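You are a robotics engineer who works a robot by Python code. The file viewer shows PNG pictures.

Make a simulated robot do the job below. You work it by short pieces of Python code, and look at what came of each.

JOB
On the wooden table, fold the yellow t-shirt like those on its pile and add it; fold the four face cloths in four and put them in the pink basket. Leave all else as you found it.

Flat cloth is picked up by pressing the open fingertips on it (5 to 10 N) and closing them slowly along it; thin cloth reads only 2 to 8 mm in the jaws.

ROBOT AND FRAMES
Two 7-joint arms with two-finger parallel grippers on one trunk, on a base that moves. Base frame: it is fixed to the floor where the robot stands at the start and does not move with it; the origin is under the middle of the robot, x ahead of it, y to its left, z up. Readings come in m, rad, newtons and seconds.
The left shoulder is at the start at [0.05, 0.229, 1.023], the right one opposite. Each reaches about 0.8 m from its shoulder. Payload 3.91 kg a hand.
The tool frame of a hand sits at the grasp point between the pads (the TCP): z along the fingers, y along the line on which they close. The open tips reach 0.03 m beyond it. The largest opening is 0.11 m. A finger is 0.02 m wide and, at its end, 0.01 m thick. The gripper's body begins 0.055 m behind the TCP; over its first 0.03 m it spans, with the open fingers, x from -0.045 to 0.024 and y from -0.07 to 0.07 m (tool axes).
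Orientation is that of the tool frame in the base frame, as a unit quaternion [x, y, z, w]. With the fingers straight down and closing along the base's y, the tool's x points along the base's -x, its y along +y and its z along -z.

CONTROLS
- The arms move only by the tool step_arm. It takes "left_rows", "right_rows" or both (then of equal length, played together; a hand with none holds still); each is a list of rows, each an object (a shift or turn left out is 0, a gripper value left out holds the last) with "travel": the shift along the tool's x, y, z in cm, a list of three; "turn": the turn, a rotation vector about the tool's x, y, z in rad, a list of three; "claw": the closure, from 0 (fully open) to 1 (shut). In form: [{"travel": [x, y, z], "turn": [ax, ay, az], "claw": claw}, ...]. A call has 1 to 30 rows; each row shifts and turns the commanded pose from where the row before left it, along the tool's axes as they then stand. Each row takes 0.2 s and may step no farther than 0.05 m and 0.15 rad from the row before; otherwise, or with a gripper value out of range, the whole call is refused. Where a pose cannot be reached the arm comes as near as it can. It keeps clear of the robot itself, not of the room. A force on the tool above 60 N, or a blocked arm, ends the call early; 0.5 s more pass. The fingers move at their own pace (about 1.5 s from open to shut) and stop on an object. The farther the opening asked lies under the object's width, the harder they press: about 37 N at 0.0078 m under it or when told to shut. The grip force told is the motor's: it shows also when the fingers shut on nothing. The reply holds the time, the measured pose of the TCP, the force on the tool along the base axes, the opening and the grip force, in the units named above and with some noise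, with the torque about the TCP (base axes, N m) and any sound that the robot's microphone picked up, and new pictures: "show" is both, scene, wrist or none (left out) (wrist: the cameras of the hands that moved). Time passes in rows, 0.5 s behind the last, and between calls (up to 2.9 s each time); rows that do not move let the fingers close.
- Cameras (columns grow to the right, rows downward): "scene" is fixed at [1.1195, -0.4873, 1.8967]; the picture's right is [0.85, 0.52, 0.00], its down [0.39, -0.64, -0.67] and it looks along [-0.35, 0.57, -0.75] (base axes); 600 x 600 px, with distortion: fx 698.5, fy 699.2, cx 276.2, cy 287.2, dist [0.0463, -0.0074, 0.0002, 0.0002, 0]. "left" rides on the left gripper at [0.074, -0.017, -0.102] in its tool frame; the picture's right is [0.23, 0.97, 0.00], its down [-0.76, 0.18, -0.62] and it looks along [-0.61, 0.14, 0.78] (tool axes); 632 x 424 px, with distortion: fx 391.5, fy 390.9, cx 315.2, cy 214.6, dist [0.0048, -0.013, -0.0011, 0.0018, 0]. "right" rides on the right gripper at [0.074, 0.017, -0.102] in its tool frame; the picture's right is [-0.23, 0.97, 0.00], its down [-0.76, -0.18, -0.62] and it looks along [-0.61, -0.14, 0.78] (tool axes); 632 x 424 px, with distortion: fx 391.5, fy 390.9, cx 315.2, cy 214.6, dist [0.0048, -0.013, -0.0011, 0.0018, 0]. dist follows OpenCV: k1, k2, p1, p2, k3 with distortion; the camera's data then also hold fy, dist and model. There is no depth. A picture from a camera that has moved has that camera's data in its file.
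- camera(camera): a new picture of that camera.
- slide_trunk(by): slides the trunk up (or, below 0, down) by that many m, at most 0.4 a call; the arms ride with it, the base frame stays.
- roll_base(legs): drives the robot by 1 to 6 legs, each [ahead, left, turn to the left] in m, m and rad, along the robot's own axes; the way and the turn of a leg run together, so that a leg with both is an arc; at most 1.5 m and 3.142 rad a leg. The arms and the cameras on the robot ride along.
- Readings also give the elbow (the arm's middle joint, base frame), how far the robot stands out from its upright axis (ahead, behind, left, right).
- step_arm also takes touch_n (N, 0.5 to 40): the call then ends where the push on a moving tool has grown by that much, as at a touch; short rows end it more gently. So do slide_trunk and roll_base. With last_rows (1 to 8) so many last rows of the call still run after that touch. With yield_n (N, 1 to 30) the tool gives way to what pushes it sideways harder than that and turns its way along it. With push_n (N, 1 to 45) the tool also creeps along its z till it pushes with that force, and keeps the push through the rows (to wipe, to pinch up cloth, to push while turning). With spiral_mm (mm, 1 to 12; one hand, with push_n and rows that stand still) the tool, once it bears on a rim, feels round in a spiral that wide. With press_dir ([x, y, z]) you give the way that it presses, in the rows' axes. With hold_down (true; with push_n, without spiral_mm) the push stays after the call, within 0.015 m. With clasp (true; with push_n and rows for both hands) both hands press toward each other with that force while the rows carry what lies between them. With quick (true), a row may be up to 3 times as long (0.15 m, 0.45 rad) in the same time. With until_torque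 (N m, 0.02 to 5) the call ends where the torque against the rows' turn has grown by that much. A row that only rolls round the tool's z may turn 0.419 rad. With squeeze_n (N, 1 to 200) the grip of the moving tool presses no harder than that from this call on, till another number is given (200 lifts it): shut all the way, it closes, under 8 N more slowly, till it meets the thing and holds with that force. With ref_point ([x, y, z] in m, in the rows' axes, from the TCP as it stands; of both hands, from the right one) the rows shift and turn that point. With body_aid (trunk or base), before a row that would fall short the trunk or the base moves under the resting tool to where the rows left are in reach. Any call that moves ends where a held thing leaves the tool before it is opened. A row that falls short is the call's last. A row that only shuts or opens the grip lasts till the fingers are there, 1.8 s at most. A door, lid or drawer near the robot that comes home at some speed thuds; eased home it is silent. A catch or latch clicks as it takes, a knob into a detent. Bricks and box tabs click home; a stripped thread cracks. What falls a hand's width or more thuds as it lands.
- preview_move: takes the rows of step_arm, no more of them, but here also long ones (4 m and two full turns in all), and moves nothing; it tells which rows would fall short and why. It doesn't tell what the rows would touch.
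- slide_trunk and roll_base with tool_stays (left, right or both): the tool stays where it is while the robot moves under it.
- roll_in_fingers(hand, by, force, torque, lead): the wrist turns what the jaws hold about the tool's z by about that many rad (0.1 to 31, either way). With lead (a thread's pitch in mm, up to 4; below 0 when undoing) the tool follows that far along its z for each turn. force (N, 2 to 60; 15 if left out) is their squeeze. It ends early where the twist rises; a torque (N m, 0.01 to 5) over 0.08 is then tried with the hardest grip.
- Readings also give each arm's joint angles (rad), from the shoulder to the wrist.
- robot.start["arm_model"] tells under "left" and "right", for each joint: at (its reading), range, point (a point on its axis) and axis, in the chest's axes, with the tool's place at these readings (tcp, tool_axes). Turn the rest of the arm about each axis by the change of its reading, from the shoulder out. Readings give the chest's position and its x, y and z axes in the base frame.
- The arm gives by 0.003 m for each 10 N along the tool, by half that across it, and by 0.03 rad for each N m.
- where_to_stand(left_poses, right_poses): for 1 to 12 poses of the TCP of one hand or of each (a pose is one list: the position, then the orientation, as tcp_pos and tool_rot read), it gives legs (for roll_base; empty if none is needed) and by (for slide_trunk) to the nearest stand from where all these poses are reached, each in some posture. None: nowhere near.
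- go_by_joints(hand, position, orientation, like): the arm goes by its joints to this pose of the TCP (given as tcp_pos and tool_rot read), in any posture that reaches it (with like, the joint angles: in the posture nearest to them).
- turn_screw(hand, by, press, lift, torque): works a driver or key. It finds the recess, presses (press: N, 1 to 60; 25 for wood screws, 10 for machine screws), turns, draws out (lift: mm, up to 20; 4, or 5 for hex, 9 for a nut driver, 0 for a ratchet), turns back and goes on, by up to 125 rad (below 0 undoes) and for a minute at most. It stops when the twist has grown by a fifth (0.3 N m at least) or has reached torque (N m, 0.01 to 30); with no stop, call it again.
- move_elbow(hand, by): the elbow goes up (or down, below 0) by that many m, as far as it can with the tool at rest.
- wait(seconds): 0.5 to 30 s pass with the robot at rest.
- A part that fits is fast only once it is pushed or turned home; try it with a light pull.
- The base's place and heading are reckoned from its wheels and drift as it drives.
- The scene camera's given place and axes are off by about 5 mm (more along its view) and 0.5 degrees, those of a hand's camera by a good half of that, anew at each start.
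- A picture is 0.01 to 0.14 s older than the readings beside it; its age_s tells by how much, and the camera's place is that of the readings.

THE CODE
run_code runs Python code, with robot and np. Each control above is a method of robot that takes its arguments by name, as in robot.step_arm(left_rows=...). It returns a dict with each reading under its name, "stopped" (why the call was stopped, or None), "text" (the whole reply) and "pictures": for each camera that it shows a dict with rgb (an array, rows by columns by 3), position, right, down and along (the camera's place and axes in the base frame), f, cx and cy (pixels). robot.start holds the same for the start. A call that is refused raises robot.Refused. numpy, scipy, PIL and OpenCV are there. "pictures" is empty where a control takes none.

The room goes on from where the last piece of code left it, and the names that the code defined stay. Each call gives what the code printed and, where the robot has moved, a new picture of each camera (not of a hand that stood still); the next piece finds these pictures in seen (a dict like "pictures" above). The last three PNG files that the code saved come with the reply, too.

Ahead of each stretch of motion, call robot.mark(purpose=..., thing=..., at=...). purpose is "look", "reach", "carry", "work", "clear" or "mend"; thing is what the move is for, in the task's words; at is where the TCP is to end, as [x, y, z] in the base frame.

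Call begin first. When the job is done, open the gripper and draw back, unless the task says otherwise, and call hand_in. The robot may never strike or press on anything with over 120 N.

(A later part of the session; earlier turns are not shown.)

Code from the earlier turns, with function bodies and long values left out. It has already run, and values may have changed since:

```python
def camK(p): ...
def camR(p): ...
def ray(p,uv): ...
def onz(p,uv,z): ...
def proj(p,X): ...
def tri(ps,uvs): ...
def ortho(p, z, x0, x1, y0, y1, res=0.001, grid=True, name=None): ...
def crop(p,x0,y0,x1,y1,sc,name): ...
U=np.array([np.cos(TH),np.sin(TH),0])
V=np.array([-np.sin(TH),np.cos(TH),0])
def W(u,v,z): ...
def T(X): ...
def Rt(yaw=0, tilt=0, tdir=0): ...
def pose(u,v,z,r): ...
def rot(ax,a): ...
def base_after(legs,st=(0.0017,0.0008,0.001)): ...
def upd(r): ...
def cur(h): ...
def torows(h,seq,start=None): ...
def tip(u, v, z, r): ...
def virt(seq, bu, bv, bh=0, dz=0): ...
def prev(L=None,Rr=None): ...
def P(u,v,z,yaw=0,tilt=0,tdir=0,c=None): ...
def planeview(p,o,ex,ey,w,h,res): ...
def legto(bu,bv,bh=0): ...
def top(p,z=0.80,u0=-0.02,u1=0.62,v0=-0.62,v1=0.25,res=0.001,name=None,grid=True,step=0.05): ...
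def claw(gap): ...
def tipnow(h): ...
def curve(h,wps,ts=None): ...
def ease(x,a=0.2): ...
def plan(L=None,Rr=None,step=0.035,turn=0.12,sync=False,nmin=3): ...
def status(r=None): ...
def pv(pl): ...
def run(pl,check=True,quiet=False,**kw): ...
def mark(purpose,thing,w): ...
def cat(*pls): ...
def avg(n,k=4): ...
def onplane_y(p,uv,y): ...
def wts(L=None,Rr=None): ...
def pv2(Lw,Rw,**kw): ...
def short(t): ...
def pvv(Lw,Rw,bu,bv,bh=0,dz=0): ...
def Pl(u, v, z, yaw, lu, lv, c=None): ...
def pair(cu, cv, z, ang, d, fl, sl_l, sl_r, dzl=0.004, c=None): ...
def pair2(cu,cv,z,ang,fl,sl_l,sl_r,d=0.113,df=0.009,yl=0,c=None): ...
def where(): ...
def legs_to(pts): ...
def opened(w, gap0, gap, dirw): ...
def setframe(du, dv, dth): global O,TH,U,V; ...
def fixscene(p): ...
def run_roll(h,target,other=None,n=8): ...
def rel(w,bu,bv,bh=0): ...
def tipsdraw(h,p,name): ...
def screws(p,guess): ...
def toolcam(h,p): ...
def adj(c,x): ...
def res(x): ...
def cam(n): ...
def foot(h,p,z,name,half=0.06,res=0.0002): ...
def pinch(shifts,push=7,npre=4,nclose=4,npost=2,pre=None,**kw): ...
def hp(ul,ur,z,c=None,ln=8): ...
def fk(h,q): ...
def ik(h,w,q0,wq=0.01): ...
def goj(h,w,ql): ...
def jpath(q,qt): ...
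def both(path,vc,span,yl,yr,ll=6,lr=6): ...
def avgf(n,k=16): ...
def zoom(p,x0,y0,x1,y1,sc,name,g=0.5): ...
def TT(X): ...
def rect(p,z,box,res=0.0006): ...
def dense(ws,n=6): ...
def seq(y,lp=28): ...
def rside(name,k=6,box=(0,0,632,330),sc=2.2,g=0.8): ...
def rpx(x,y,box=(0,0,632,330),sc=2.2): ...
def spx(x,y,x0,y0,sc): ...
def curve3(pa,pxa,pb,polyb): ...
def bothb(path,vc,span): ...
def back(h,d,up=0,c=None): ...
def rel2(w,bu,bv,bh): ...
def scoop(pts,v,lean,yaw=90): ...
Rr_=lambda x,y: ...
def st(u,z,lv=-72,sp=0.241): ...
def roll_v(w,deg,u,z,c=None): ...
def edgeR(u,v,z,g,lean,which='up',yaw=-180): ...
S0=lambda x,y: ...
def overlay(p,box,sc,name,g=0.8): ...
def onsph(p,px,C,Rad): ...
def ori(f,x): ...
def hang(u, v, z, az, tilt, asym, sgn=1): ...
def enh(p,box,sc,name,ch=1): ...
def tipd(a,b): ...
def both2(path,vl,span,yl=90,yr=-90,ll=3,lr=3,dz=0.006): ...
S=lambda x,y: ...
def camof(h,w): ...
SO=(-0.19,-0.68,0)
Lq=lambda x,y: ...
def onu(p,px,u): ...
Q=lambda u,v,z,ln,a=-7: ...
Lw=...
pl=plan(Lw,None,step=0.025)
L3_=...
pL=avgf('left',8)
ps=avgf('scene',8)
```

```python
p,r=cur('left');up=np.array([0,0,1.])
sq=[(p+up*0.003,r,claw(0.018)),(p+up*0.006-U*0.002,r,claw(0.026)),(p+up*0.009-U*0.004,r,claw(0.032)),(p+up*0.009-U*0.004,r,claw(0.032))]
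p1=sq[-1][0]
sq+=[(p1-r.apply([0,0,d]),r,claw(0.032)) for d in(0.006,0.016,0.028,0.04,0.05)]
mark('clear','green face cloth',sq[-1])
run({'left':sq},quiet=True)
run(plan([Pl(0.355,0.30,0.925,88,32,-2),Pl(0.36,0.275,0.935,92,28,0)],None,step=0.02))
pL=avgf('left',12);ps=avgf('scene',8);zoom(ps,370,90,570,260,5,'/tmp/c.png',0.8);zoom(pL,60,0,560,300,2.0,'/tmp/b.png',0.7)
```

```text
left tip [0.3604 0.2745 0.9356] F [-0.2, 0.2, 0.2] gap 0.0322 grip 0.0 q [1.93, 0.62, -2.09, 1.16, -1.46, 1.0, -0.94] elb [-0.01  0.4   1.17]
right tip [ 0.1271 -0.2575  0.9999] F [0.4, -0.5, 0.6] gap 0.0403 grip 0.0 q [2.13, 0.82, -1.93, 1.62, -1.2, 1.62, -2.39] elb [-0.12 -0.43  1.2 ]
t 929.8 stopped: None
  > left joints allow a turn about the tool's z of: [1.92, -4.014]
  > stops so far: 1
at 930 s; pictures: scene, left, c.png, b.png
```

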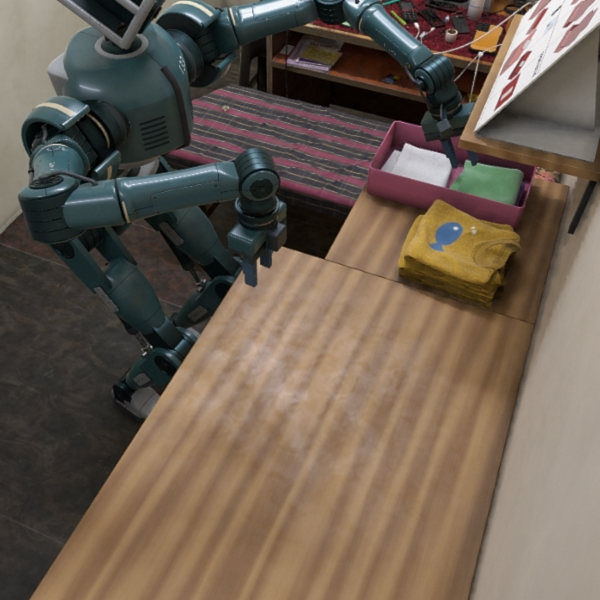

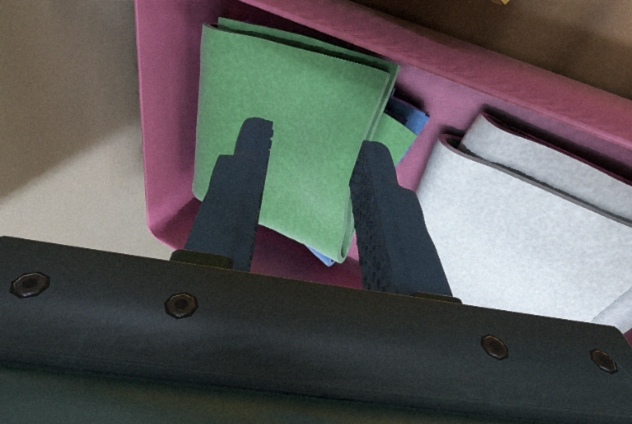

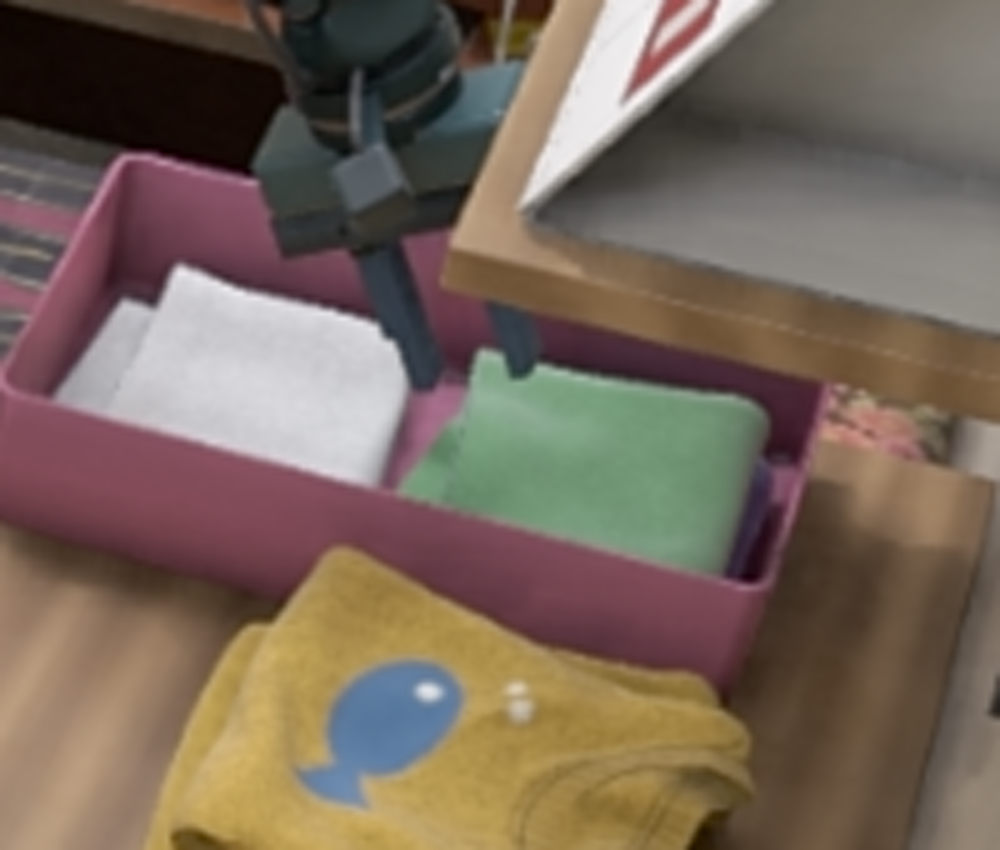

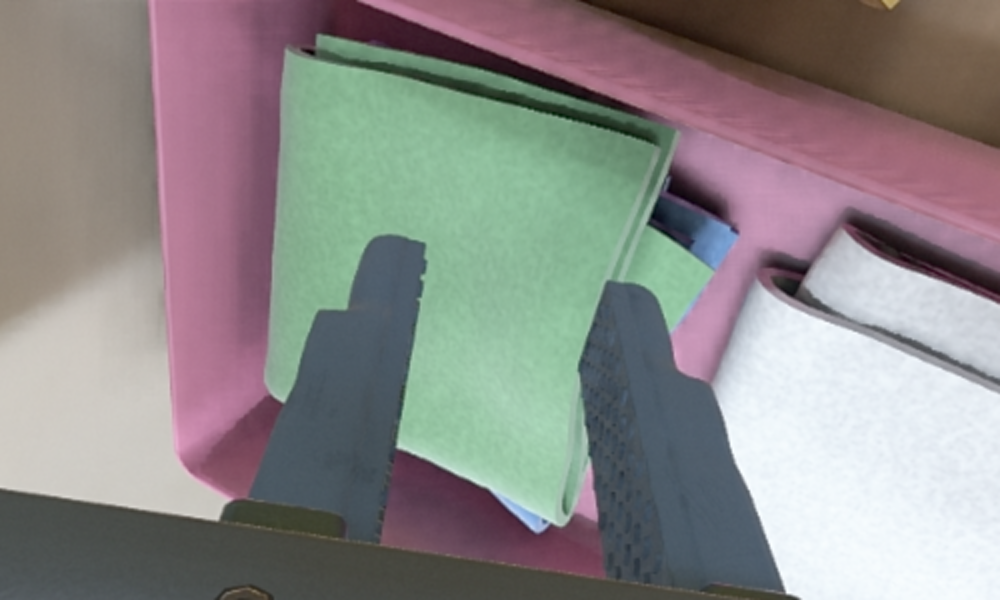

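```python
pA=pL
Lv=Pl(0.30,-0.74,1.0,0,0,0,claw(0.04));Lt=rel2(Lv,*SO);print(TT(Lt[0]))
mark('clear','green face cloth',Lt)
run(plan([Pl(0.285,0.275,0.94,84,28,0)],None,step=0.025),quiet=True)
pB=avgf('left',16);zoom(pB,20,0,420,300,2.5,'/tmp/b.png',0.7)
```

```text
[ 0.1484 -0.0679  1.03  ]
at 931 s; pictures: scene, left, b.png
```

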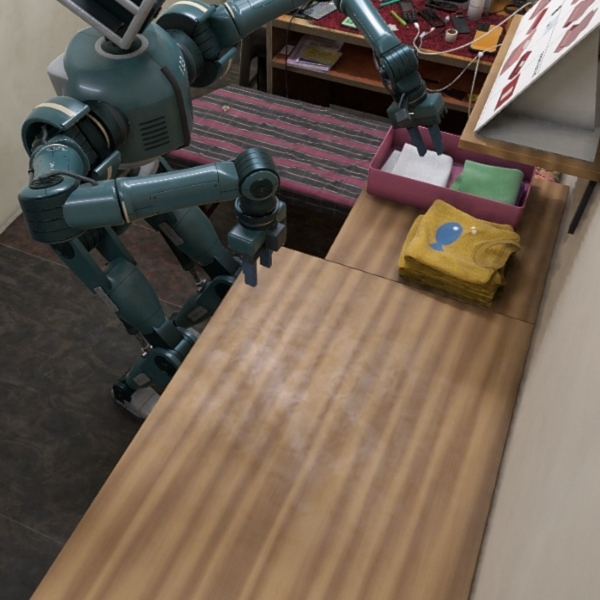

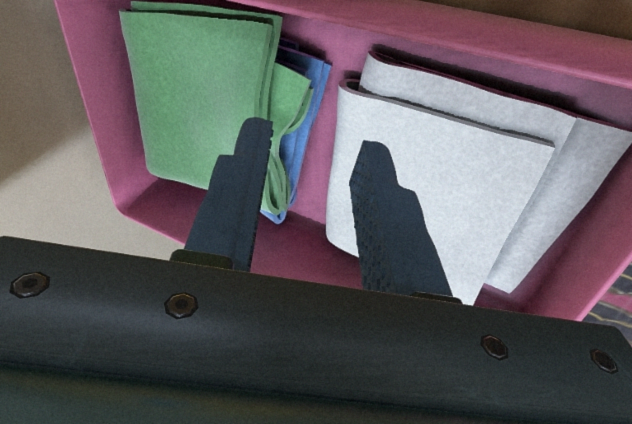

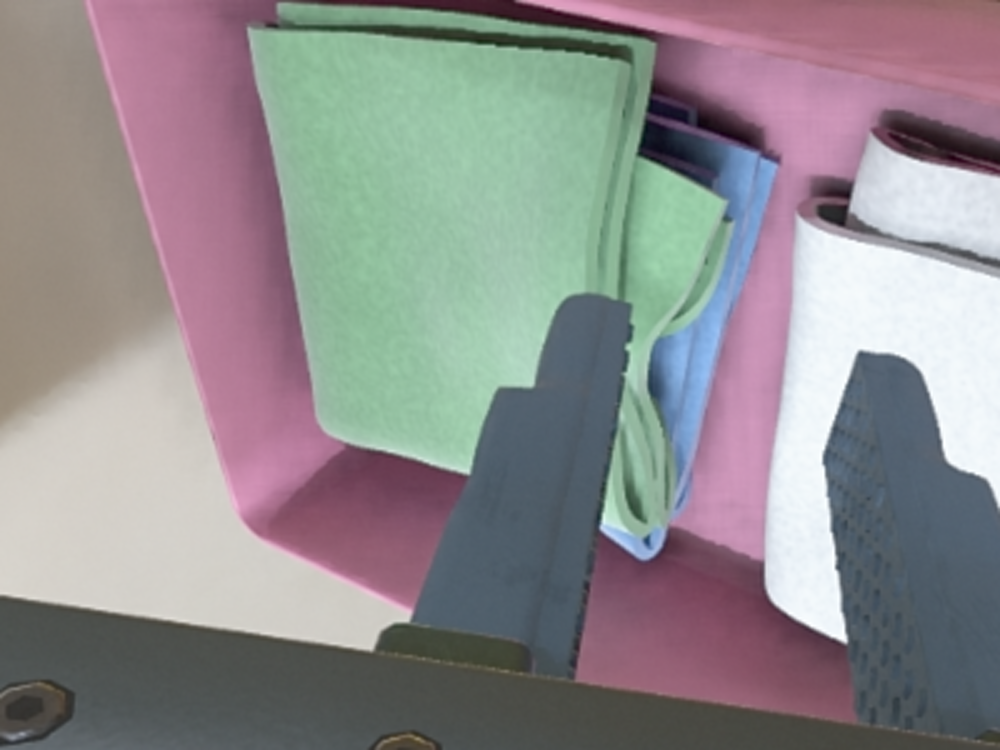

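```python
S=lambda x,y:spx(x,y,60,0,2.0);S2=lambda x,y:spx(x,y,20,0,2.5)
for k,(a,b) in {'L1':((655,145),(622,62)),'L2':((677,130),(653,43)),'L3':((712,270),(724,203)),'foldopen':((286,50),(249,27)),'crTop':((563,526),(642,536)),'foldcr':((268,385),(320,425))}.items():
    X,e=tri([pA,pB],[S(*a),S2(*b)]);print(k,TT(X),e)
zoom(pB,240,40,350,240,5,'/tmp/b.png',0.8)
```

```text
L1 [0.3639 0.2595 0.8531] [array([ 0.2, -0.4]), array([-0. ,  0.4])]
L2 [0.362  0.2565 0.8429] [array([ 0.2, -0.5]), array([-0.1,  0.5])]
L3 [0.3371 0.2868 0.8458] [array([-0.1,  0.3]), array([ 0.1, -0.3])]
foldopen [0.475  0.2731 0.8646] [array([ 0.4, -1.4]), array([-0.1,  1.3])]
crTop [0.3436 0.3848 0.8626] [array([-0. ,  0.2]), array([ 0.1, -0.1])]
foldcr [0.4659 0.3908 0.8705] [array([-0.3,  0.5]), array([ 0.2, -0.4])]
at 931 s; pictures: b.png
```

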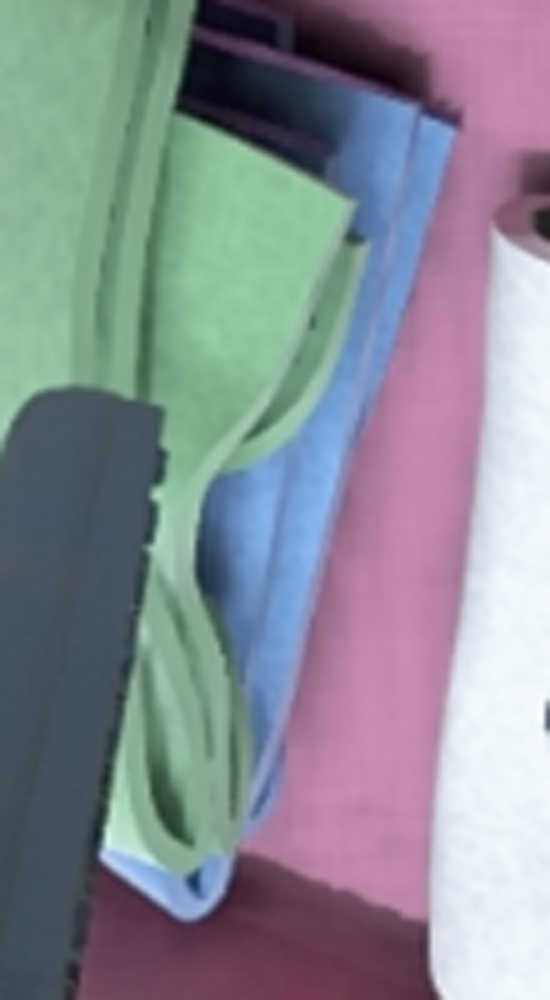

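```python
SO=(-0.25,-0.68,0)
Lv=Pl(0.30,-0.745,0.99,0,12,-8,claw(0.04));Lt=rel2(Lv,*SO);print(TT(Lt[0]))
Lw=[Pl(0.235,0.15,0.985,55,18,0),Lt]
pl=plan(Lw,None,step=0.04,turn=0.14);print(len(pl['left']),pv(pl))
mark('reach','orange face cloth',Lv)
run(pl,quiet=True)
r=upd(robot.roll_base(legs=legs_to([SO])));status(r);print(where())
pL=avgf('left',12);pr_=avgf('right',12)
top(pL,z=0.806,u0=0.2,u1=0.62,v0=-1.08,v1=-0.70,res=0.0004,name='/tmp/a.png',step=0.02)
top(pr_,z=0.806,u0=0.2,u1=0.62,v0=-1.08,v1=-0.70,res=0.0004,name='/tmp/b.png',step=0.02)
```

```text
[ 0.202  -0.0721  1.0191]
15 every row is in reach
left tip [ 0.306  -0.7253  0.9902] F [0.0, -0.1, 0.2] gap 0.0381 grip 0.1 q [1.96, 0.02, -1.79, 1.11, -1.24, 1.34, -2.08] elb [ 0.09 -0.45  1.2 ]
right tip [ 0.2391 -0.912   0.9997] F [0.6, -0.5, 0.6] gap 0.0403 grip 0.1 q [2.13, 0.82, -1.93, 1.62, -1.2, 1.62, -2.39] elb [ 0.01 -1.11  1.2 ]
t 940.6 stopped: None
  > stops so far: 1
(array([-0.247, -0.669]), 1.1)
at 941 s; pictures: scene, right, left, a.png, b.png
```

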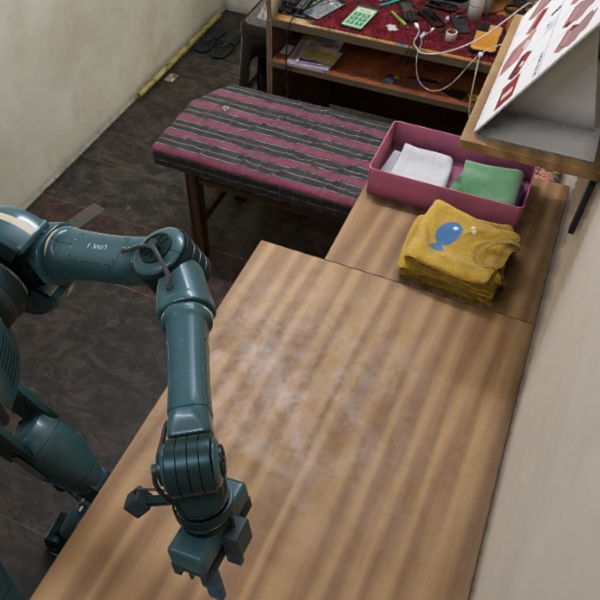

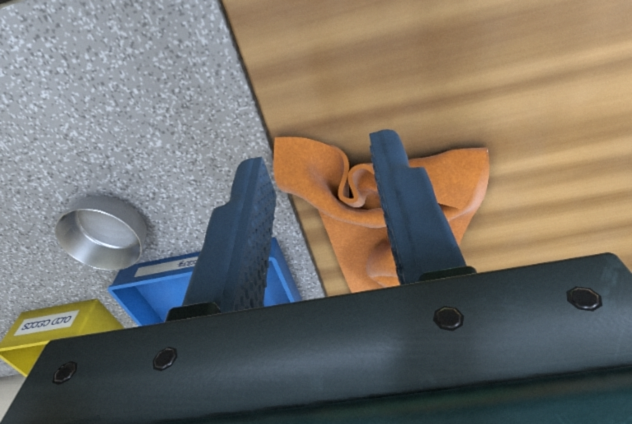

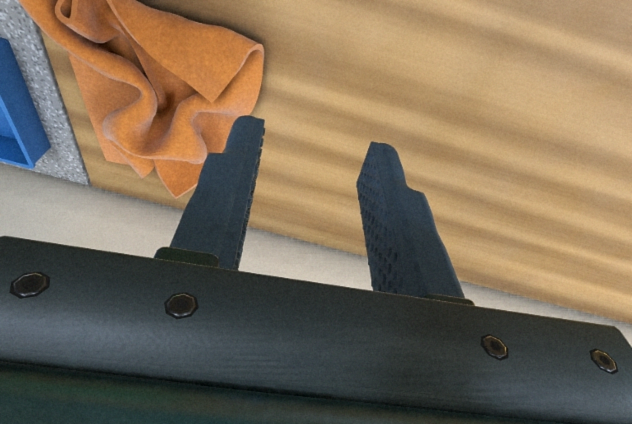

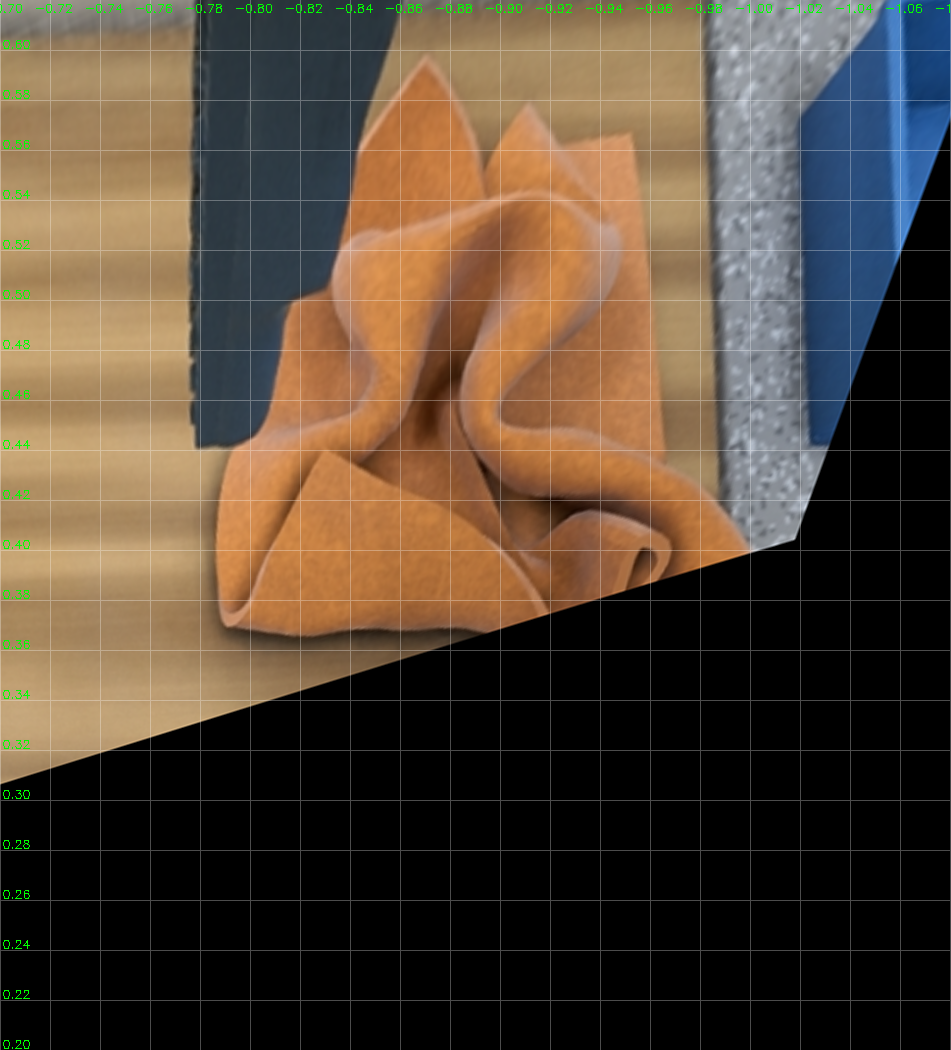

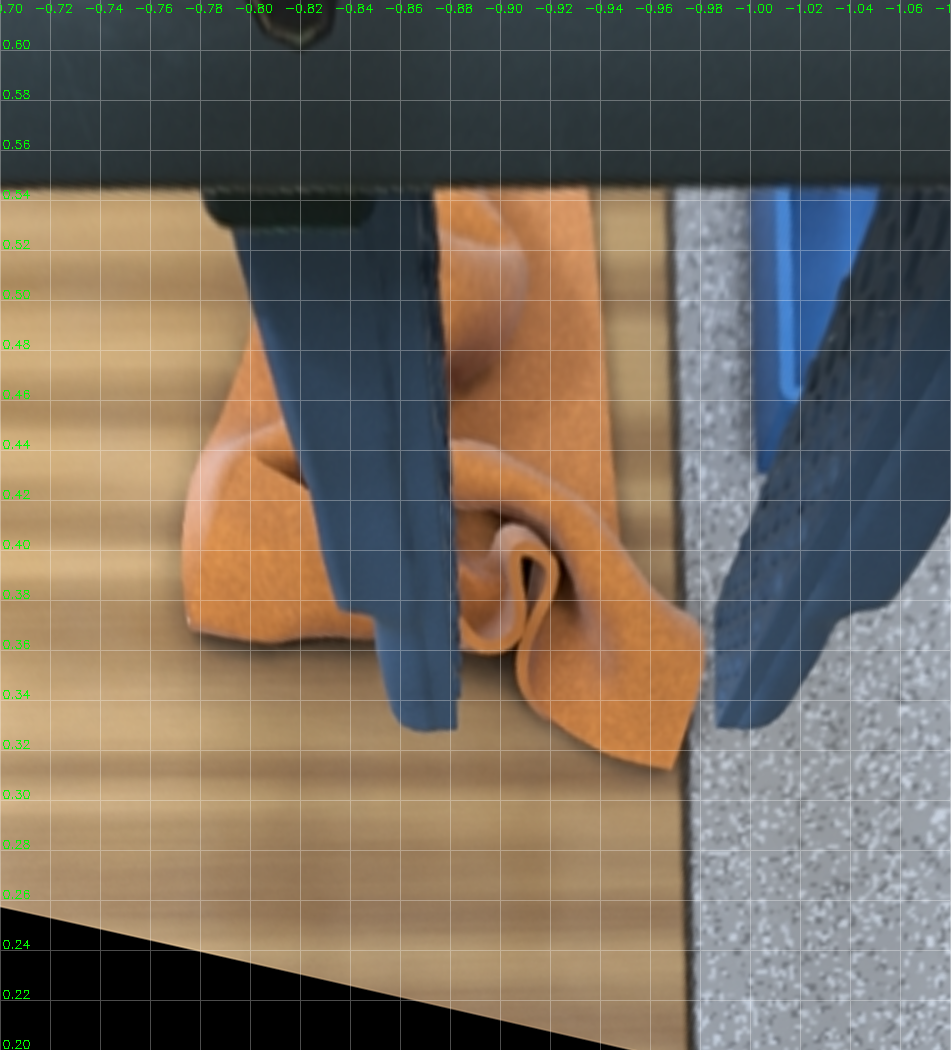

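```python
Rw=[P(0.29,-0.93,0.95,-95,0,0,claw(0.02)),P(0.334,-0.945,0.875,-195,0,0,claw(0.008))]
pl=plan(None,Rw,step=0.03,turn=0.148);print(len(pl['right']),pv(pl))
mark('reach','orange face cloth',P(0.334,-0.945,0.805,-195))
pr0=pr_
run(pl)
pr_=avgf('right',12);zoom(pr_,120,0,520,300,2.5,'/tmp/b.png',0.9)
foot('right',pr_,0.808,'/tmp/a.png',half=0.07)
```

```text
29 every row is in reach
left tip [ 0.3057 -0.7249  0.9903] F [0.1, -0.4, 0.1] gap 0.0381 grip 0.1 q [1.96, 0.02, -1.79, 1.11, -1.24, 1.33, -2.08] elb [ 0.09 -0.45  1.2 ]
right tip [ 0.333  -0.9443  0.875 ] F [0.4, -0.5, 0.7] gap 0.0086 grip 0.1 q [1.9, 0.63, -2.14, 1.21, -1.18, 1.33, 0.73] elb [ 0.06 -1.06  1.16]
t 946.7 stopped: None
  > right joints allow a turn about the tool's z of: [2.269, -3.665]
  > stops so far: 1
at 947 s; pictures: scene, right, b.png, a.png
```

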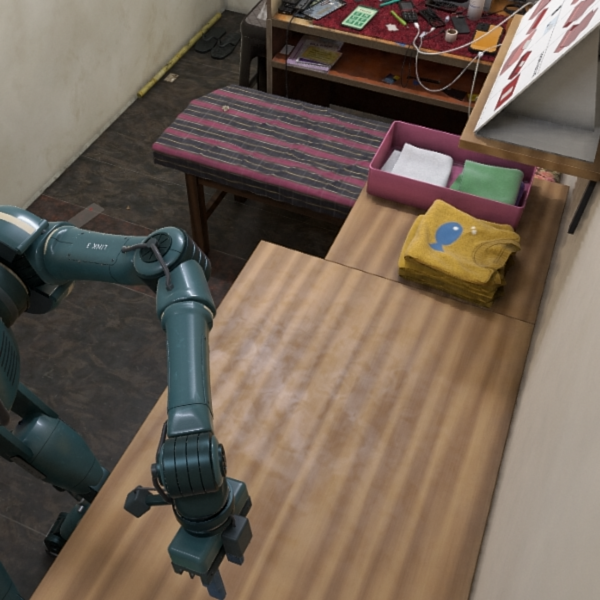

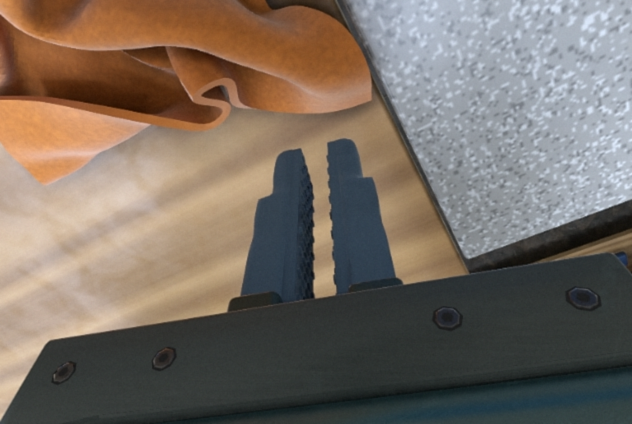

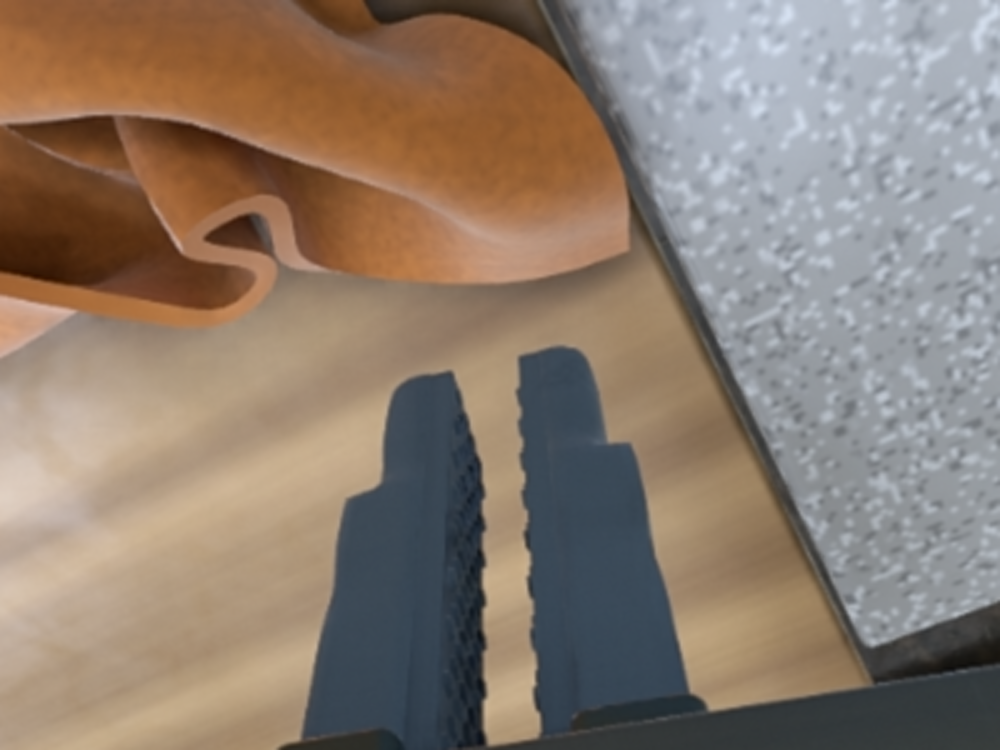

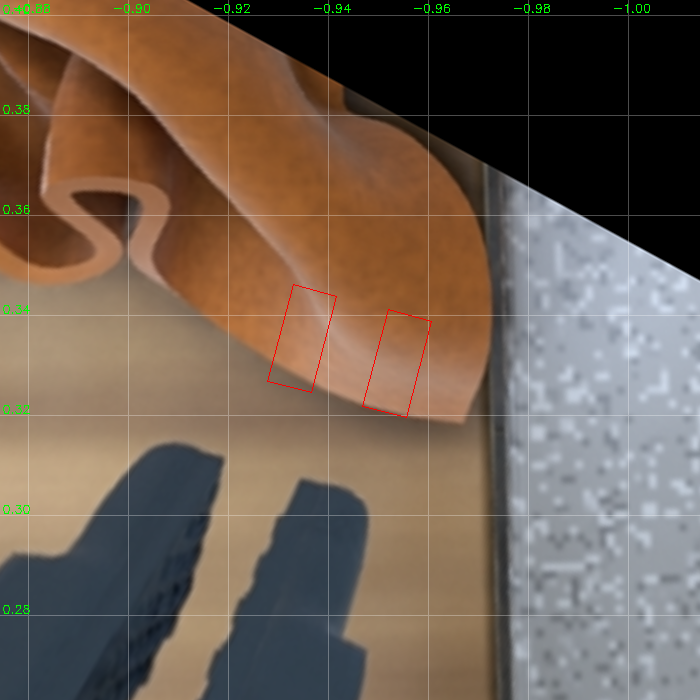

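```python
w=P(0.334,-0.9425,0.822,-196,0,0,claw(0.004))
mark('reach','orange face cloth',P(0.334,-0.9425,0.805,-196))
run(plan(None,[w],step=0.02),quiet=True)
w=P(0.334,-0.9425,0.797,-196);p,r=cur('right')
run({'right':[(p+(w[0]-p)*k/7,w[1],None) for k in range(1,8)]},touch_n=3)
pr_=avgf('right',8);zoom(pr_,120,0,520,300,2.5,'/tmp/b.png',0.9)
foot('right',pr_,0.805,'/tmp/a.png',half=0.07)
```

```text
left tip [ 0.3056 -0.7248  0.9903] F [-0.1, -0.1, 0.0] gap 0.0381 grip 0.0 q [1.96, 0.02, -1.79, 1.11, -1.24, 1.33, -2.08] elb [ 0.09 -0.45  1.2 ]
right tip [ 0.3343 -0.943   0.8025] F [0.6, -0.6, 2.3] gap 0.0042 grip 0.1 q [1.76, 0.61, -2.15, 1.17, -1.23, 1.21, 0.75] elb [ 0.08 -1.06  1.12]
t 950.1 stopped: stopped in row 7 (right hand): the force on the tool changed by as much as was asked; the commanded pose now lies on the row's line, as far along as the tool got
  > right joints allow a turn about the tool's z of: [2.269, -3.665]
  > stops so far: 1
  > stopped in row 7 (right hand): the force on the tool changed by as much as was asked; the commanded pose now lies on the row's line, as far along as the tool got
at 951 s; pictures: scene, right, b.png, a.png
```

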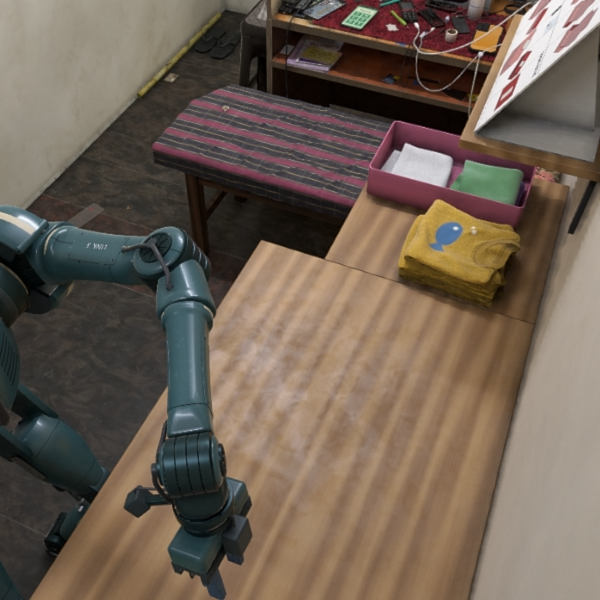

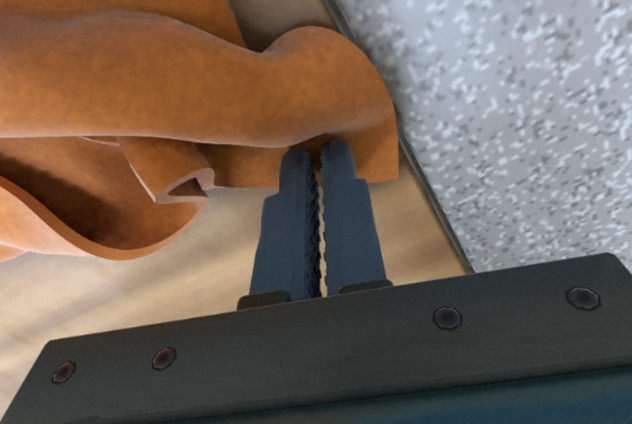

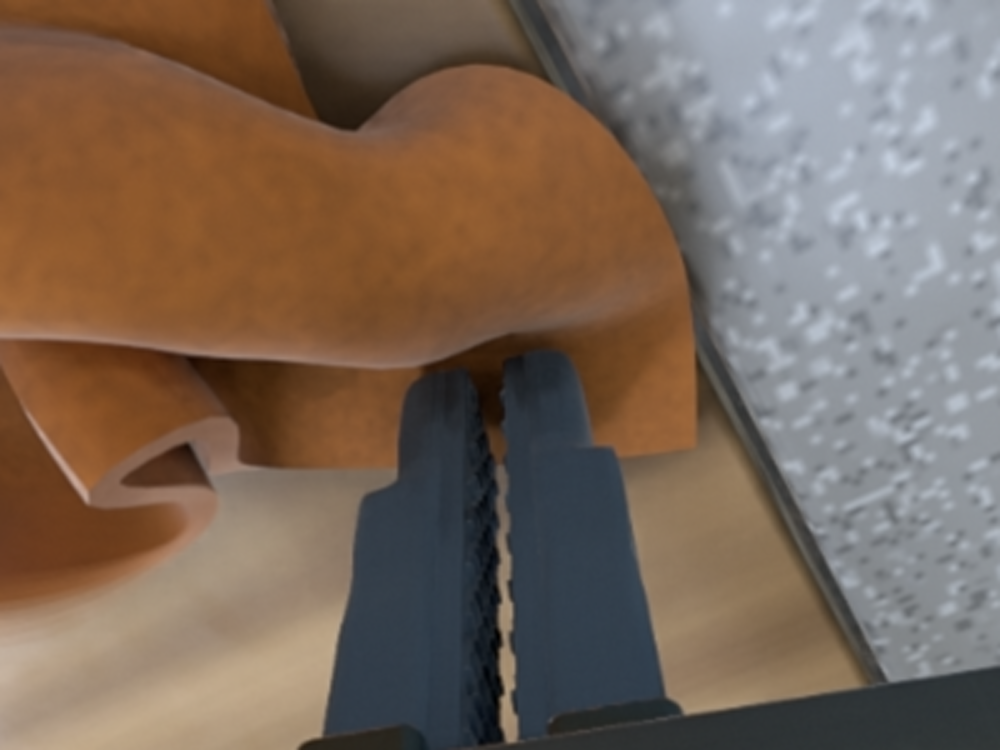

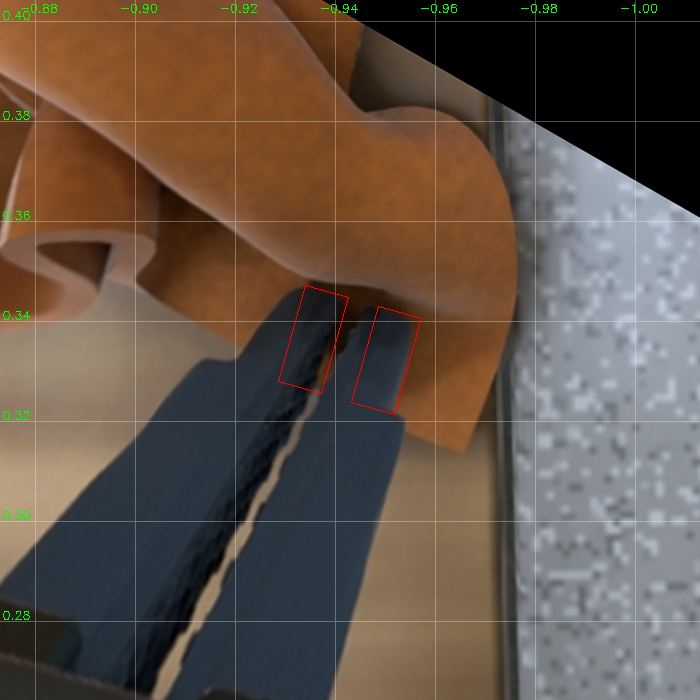

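```python
z=tipnow('right')[2]
Rw=[P(0.26,-0.936,z,-190),P(0.16,-0.94,z,-182),P(0.10,-0.954,z,-177),P(0.08,-0.970,z,-175)]
pl=plan(None,Rw,step=0.018);print(len(pl['right']),pv(pl))
mark('work','orange face cloth',Rw[-1])
run(pl,push_n=4.5)
pr_=avgf('right',8);zoom(pr_,120,0,520,300,2.5,'/tmp/b.png',0.9)
foot('right',pr_,0.803,'/tmp/a.png',half=0.07)
```

```text
19 every row is in reach
left tip [ 0.3058 -0.7247  0.9906] F [0.0, -0.2, -0.1] gap 0.0381 grip 0.0 q [1.96, 0.02, -1.79, 1.11, -1.24, 1.33, -2.08] elb [ 0.09 -0.45  1.2 ]
right tip [ 0.0803 -0.969   0.8029] F [1.4, 1.0, 5.7] gap 0.0042 grip 0.1 q [2.03, 1.34, -2.32, 2.3, -1.7, 1.28, 0.88] elb [-0.1  -1.19  1.11]
t 955.3 stopped: None
  > right joints allow a turn about the tool's z of: [2.094, -3.84]
  > stops so far: 1
at 955 s; pictures: scene, right, b.png, a.png
```

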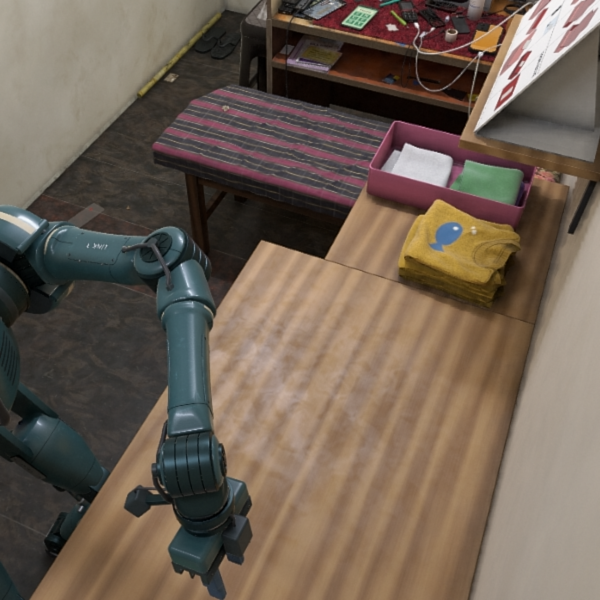

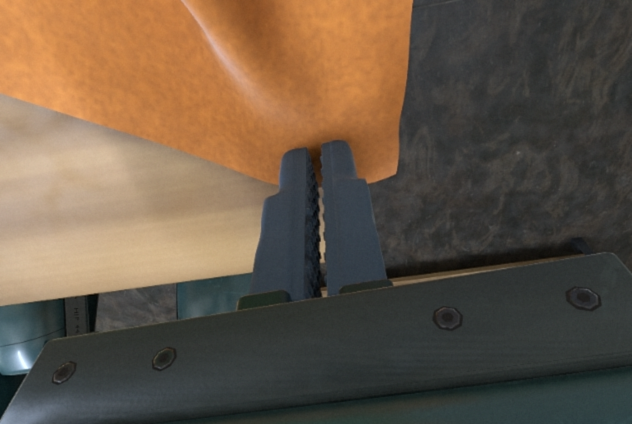

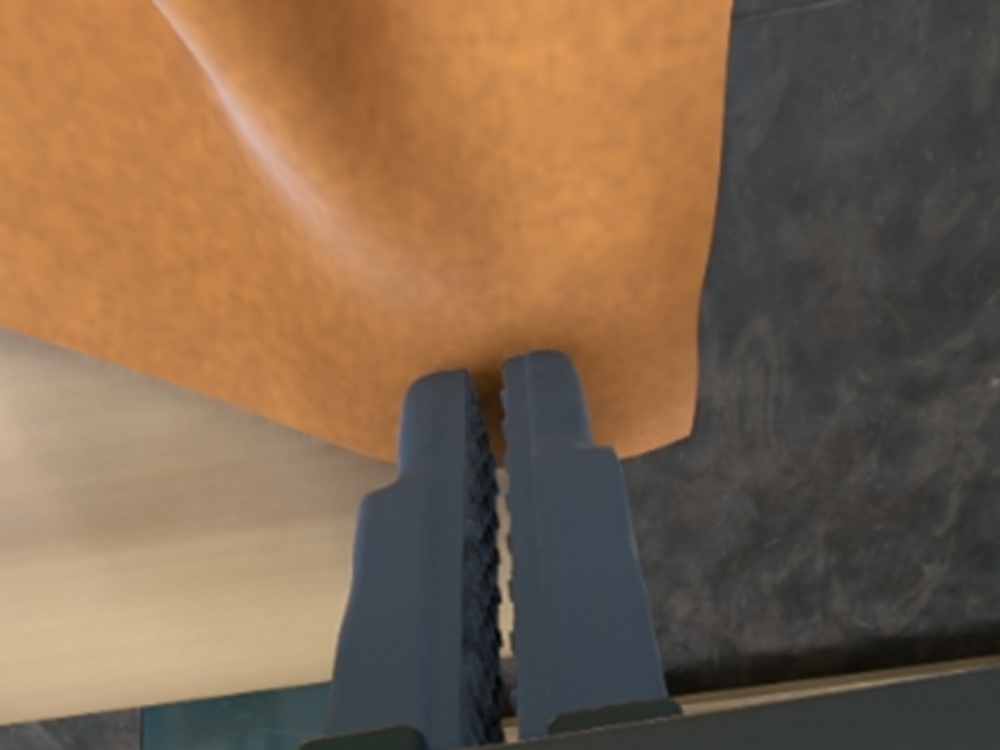

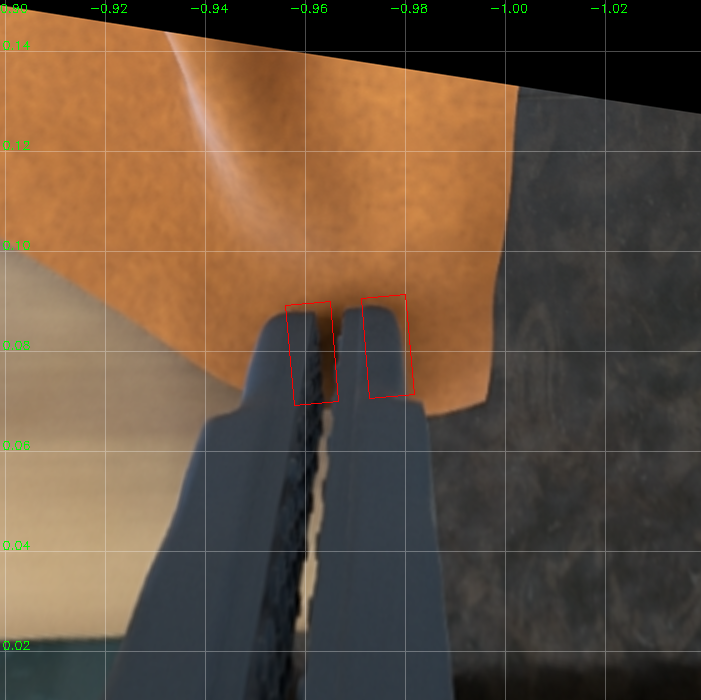

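```python
Rw=[edgeR(0.079,-0.966,0.810,0.02,0,yaw=-175),edgeR(0.079,-0.966,0.811,0.05,4,yaw=-176),edgeR(0.079,-0.966,0.811,0.072,26,yaw=-178),edgeR(0.079,-0.966,0.809,0.075,55)]
pl=plan(None,Rw,step=0.009,turn=0.12);print(len(pl['right']),pv(pl));print([round(0.11*(1-c),3) for _,_,c in pl['right']])
mark('reach','orange face cloth',Rw[-1])
run(pl)
pr_=avgf('right',8);zoom(pr_,100,0,560,300,2.2,'/tmp/b.png',0.9)
```

```text
26 every row is in reach
[0.006, 0.011, 0.02, 0.033, 0.05, 0.053, 0.056, 0.058, 0.061, 0.064, 0.067, 0.069, 0.072, 0.072, 0.073, 0.073, 0.073, 0.073, 0.074, 0.074, 0.074, 0.075, 0.075, 0.075, 0.075, 0.075]
left tip [ 0.3059 -0.7249  0.9905] F [0.1, 0.0, 0.0] gap 0.0381 grip 0.0 q [1.95, 0.02, -1.79, 1.11, -1.24, 1.33, -2.08] elb [ 0.09 -0.45  1.2 ]
right tip [ 0.079  -0.9877  0.7766] F [0.1, -0.7, 1.3] gap 0.0754 grip 0.1 q [1.76, 1.56, -2.38, 1.74, -0.54, 1.07, -0.42] elb [-0.16 -1.21  1.08]
t 961.5 stopped: None
  > right joints allow a turn about the tool's z of: [3.316, -2.443]
  > stops so far: 1
at 962 s; pictures: scene, right, b.png
```

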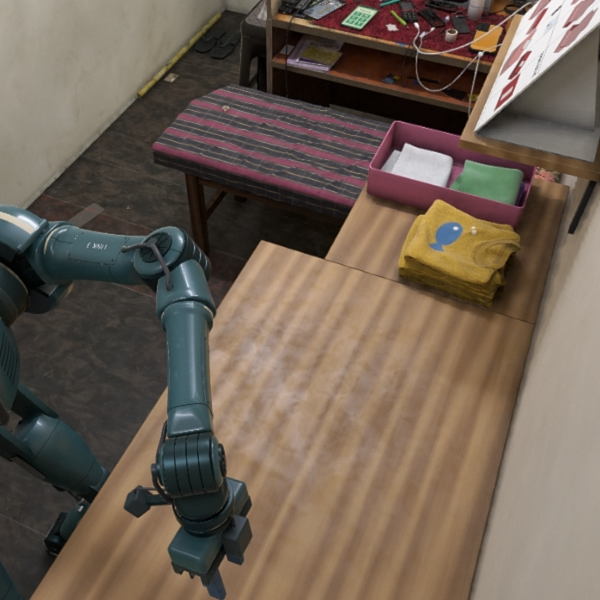

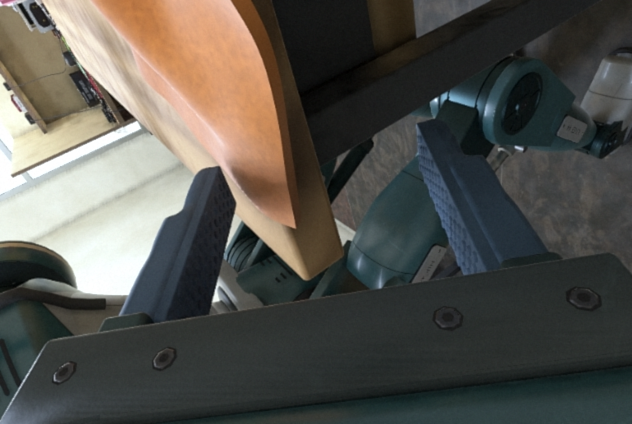

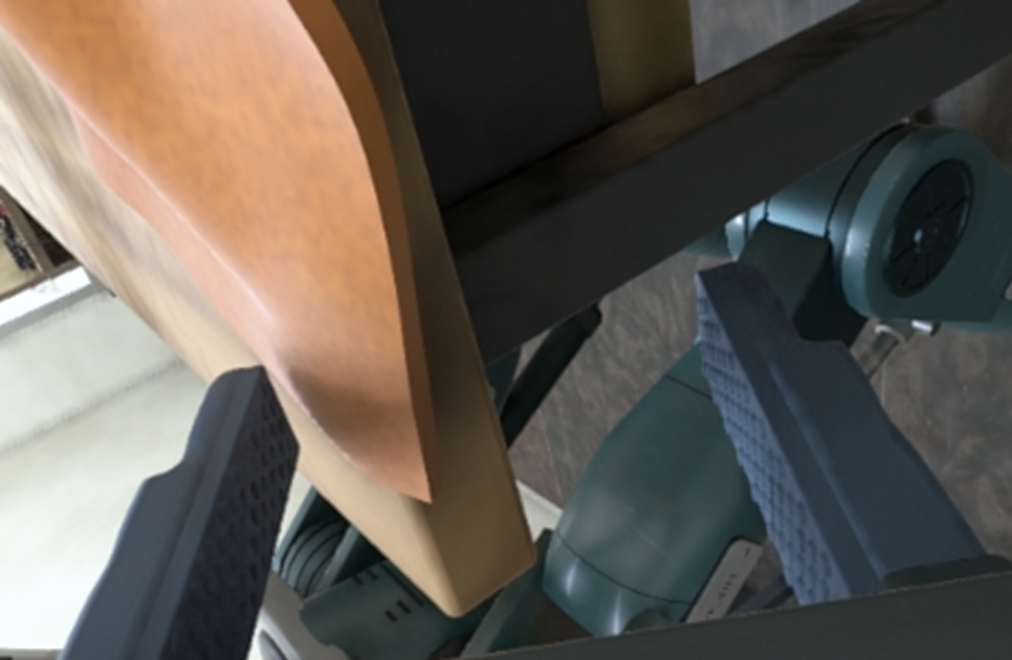

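```python
S=lambda x,y:spx(x,y,100,0,2.2)
print('table corner',TT(onz(pr_,S(448,610),0.799)[0]),'cloth',onu(pr_,S(430,500),0.07))
w=edgeR(0.079,-0.966,0.798,0.075,55);p,r=cur('right')
mark('reach','orange face cloth',edgeR(0.079,-0.975,0.802,0.075,55))
run({'right':[(p+(w[0]-p)*k/4,w[1],None) for k in range(1,5)]},touch_n=2.5,quiet=True)
p,r=cur('right');d=r.inv().apply(-V*0.008)*100
rr=upd(robot.step_arm(right_rows=[{'travel':(d*f).tolist()} for f in(0.3,0.4,0.3)],push_n=4.5,press_dir=r.inv().apply([0,0,-1.]).tolist()));status(rr)
pr_=avgf('right',8);zoom(pr_,100,0,560,300,2.2,'/tmp/b.png',0.9)
```

```text
table corner [ 0.0207 -0.9785  0.799 ] cloth [ 0.07   -1.0017  0.8025]
left tip [ 0.3058 -0.7248  0.9906] F [0.0, -0.1, 0.0] gap 0.0381 grip 0.1 q [1.95, 0.02, -1.79, 1.11, -1.24, 1.33, -2.08] elb [ 0.09 -0.45  1.2 ]
right tip [ 0.0787 -0.9964  0.7704] F [-0.1, 0.2, 4.1] gap 0.0758 grip 1.4 q [1.74, 1.55, -2.38, 1.71, -0.52, 1.07, -0.47] elb [-0.16 -1.21  1.08]
t 963.9 stopped: None
  > right joints allow a turn about the tool's z of: [3.316, -2.443]
  > stops so far: 1
at 964 s; pictures: scene, right, b.png
```

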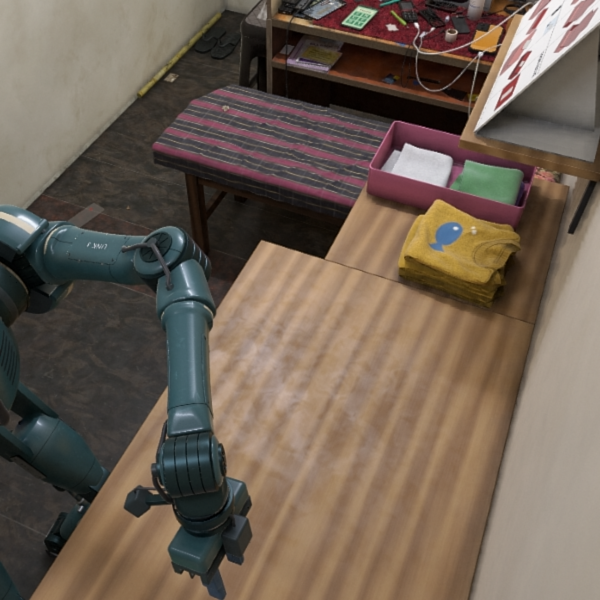

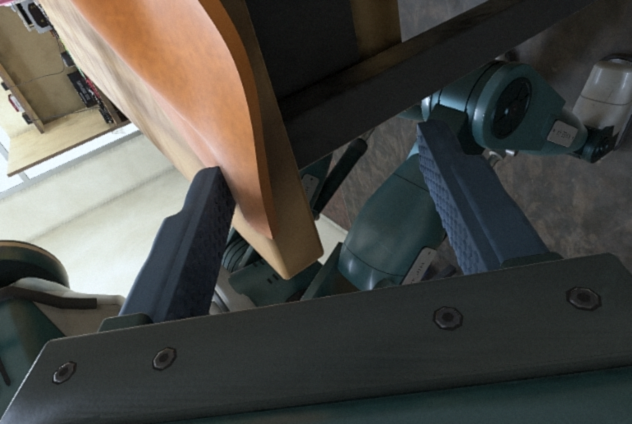

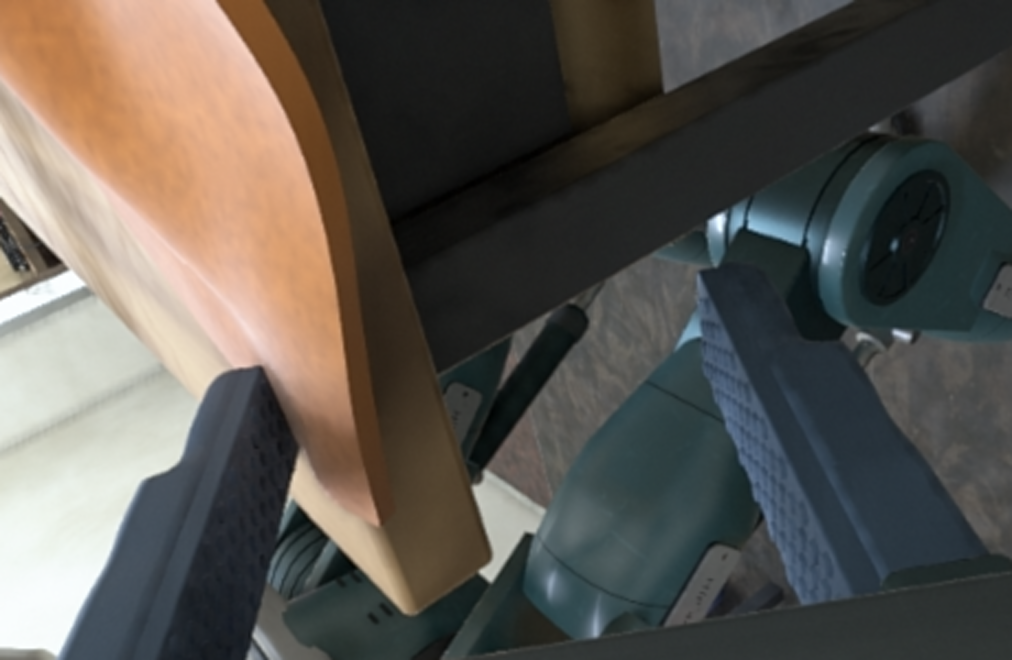

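```python
pts=[(-0.974,0.803,0.063),(-0.974,0.804,0.051),(-0.975,0.805,0.039),(-0.976,0.807,0.028),(-0.978,0.810,0.018),(-0.980,0.813,0.010),(-0.980,0.815,0),(-0.980,0.815,0),(-0.980,0.815,0),(-0.980,0.815,0)]
sq=[edgeR(0.079,v,z,g,55) for v,z,g in pts]
mark('reach','orange face cloth',sq[-1])
run({'right':sq},squeeze_n=30)
pr_=avgf('right',12);zoom(pr_,180,0,480,300,3,'/tmp/b.png',0.7)
```

```text
left tip [ 0.3059 -0.7249  0.9906] F [-0.1, -0.1, 0.1] gap 0.0381 grip 0.0 q [1.95, 0.02, -1.79, 1.11, -1.24, 1.33, -2.08] elb [ 0.09 -0.45  1.2 ]
right tip [ 0.0791 -0.9819  0.8113] F [0.0, -0.9, 1.2] gap 0.0029 grip 37.2 q [1.65, 1.64, -2.14, 1.83, -0.63, 1.11, -0.27] elb [-0.18 -1.21  1.08]
t 966.1 stopped: None
  > right joints allow a turn about the tool's z of: [3.142, -2.793]
  > stops so far: 1
at 966 s; pictures: scene, right, b.png
```

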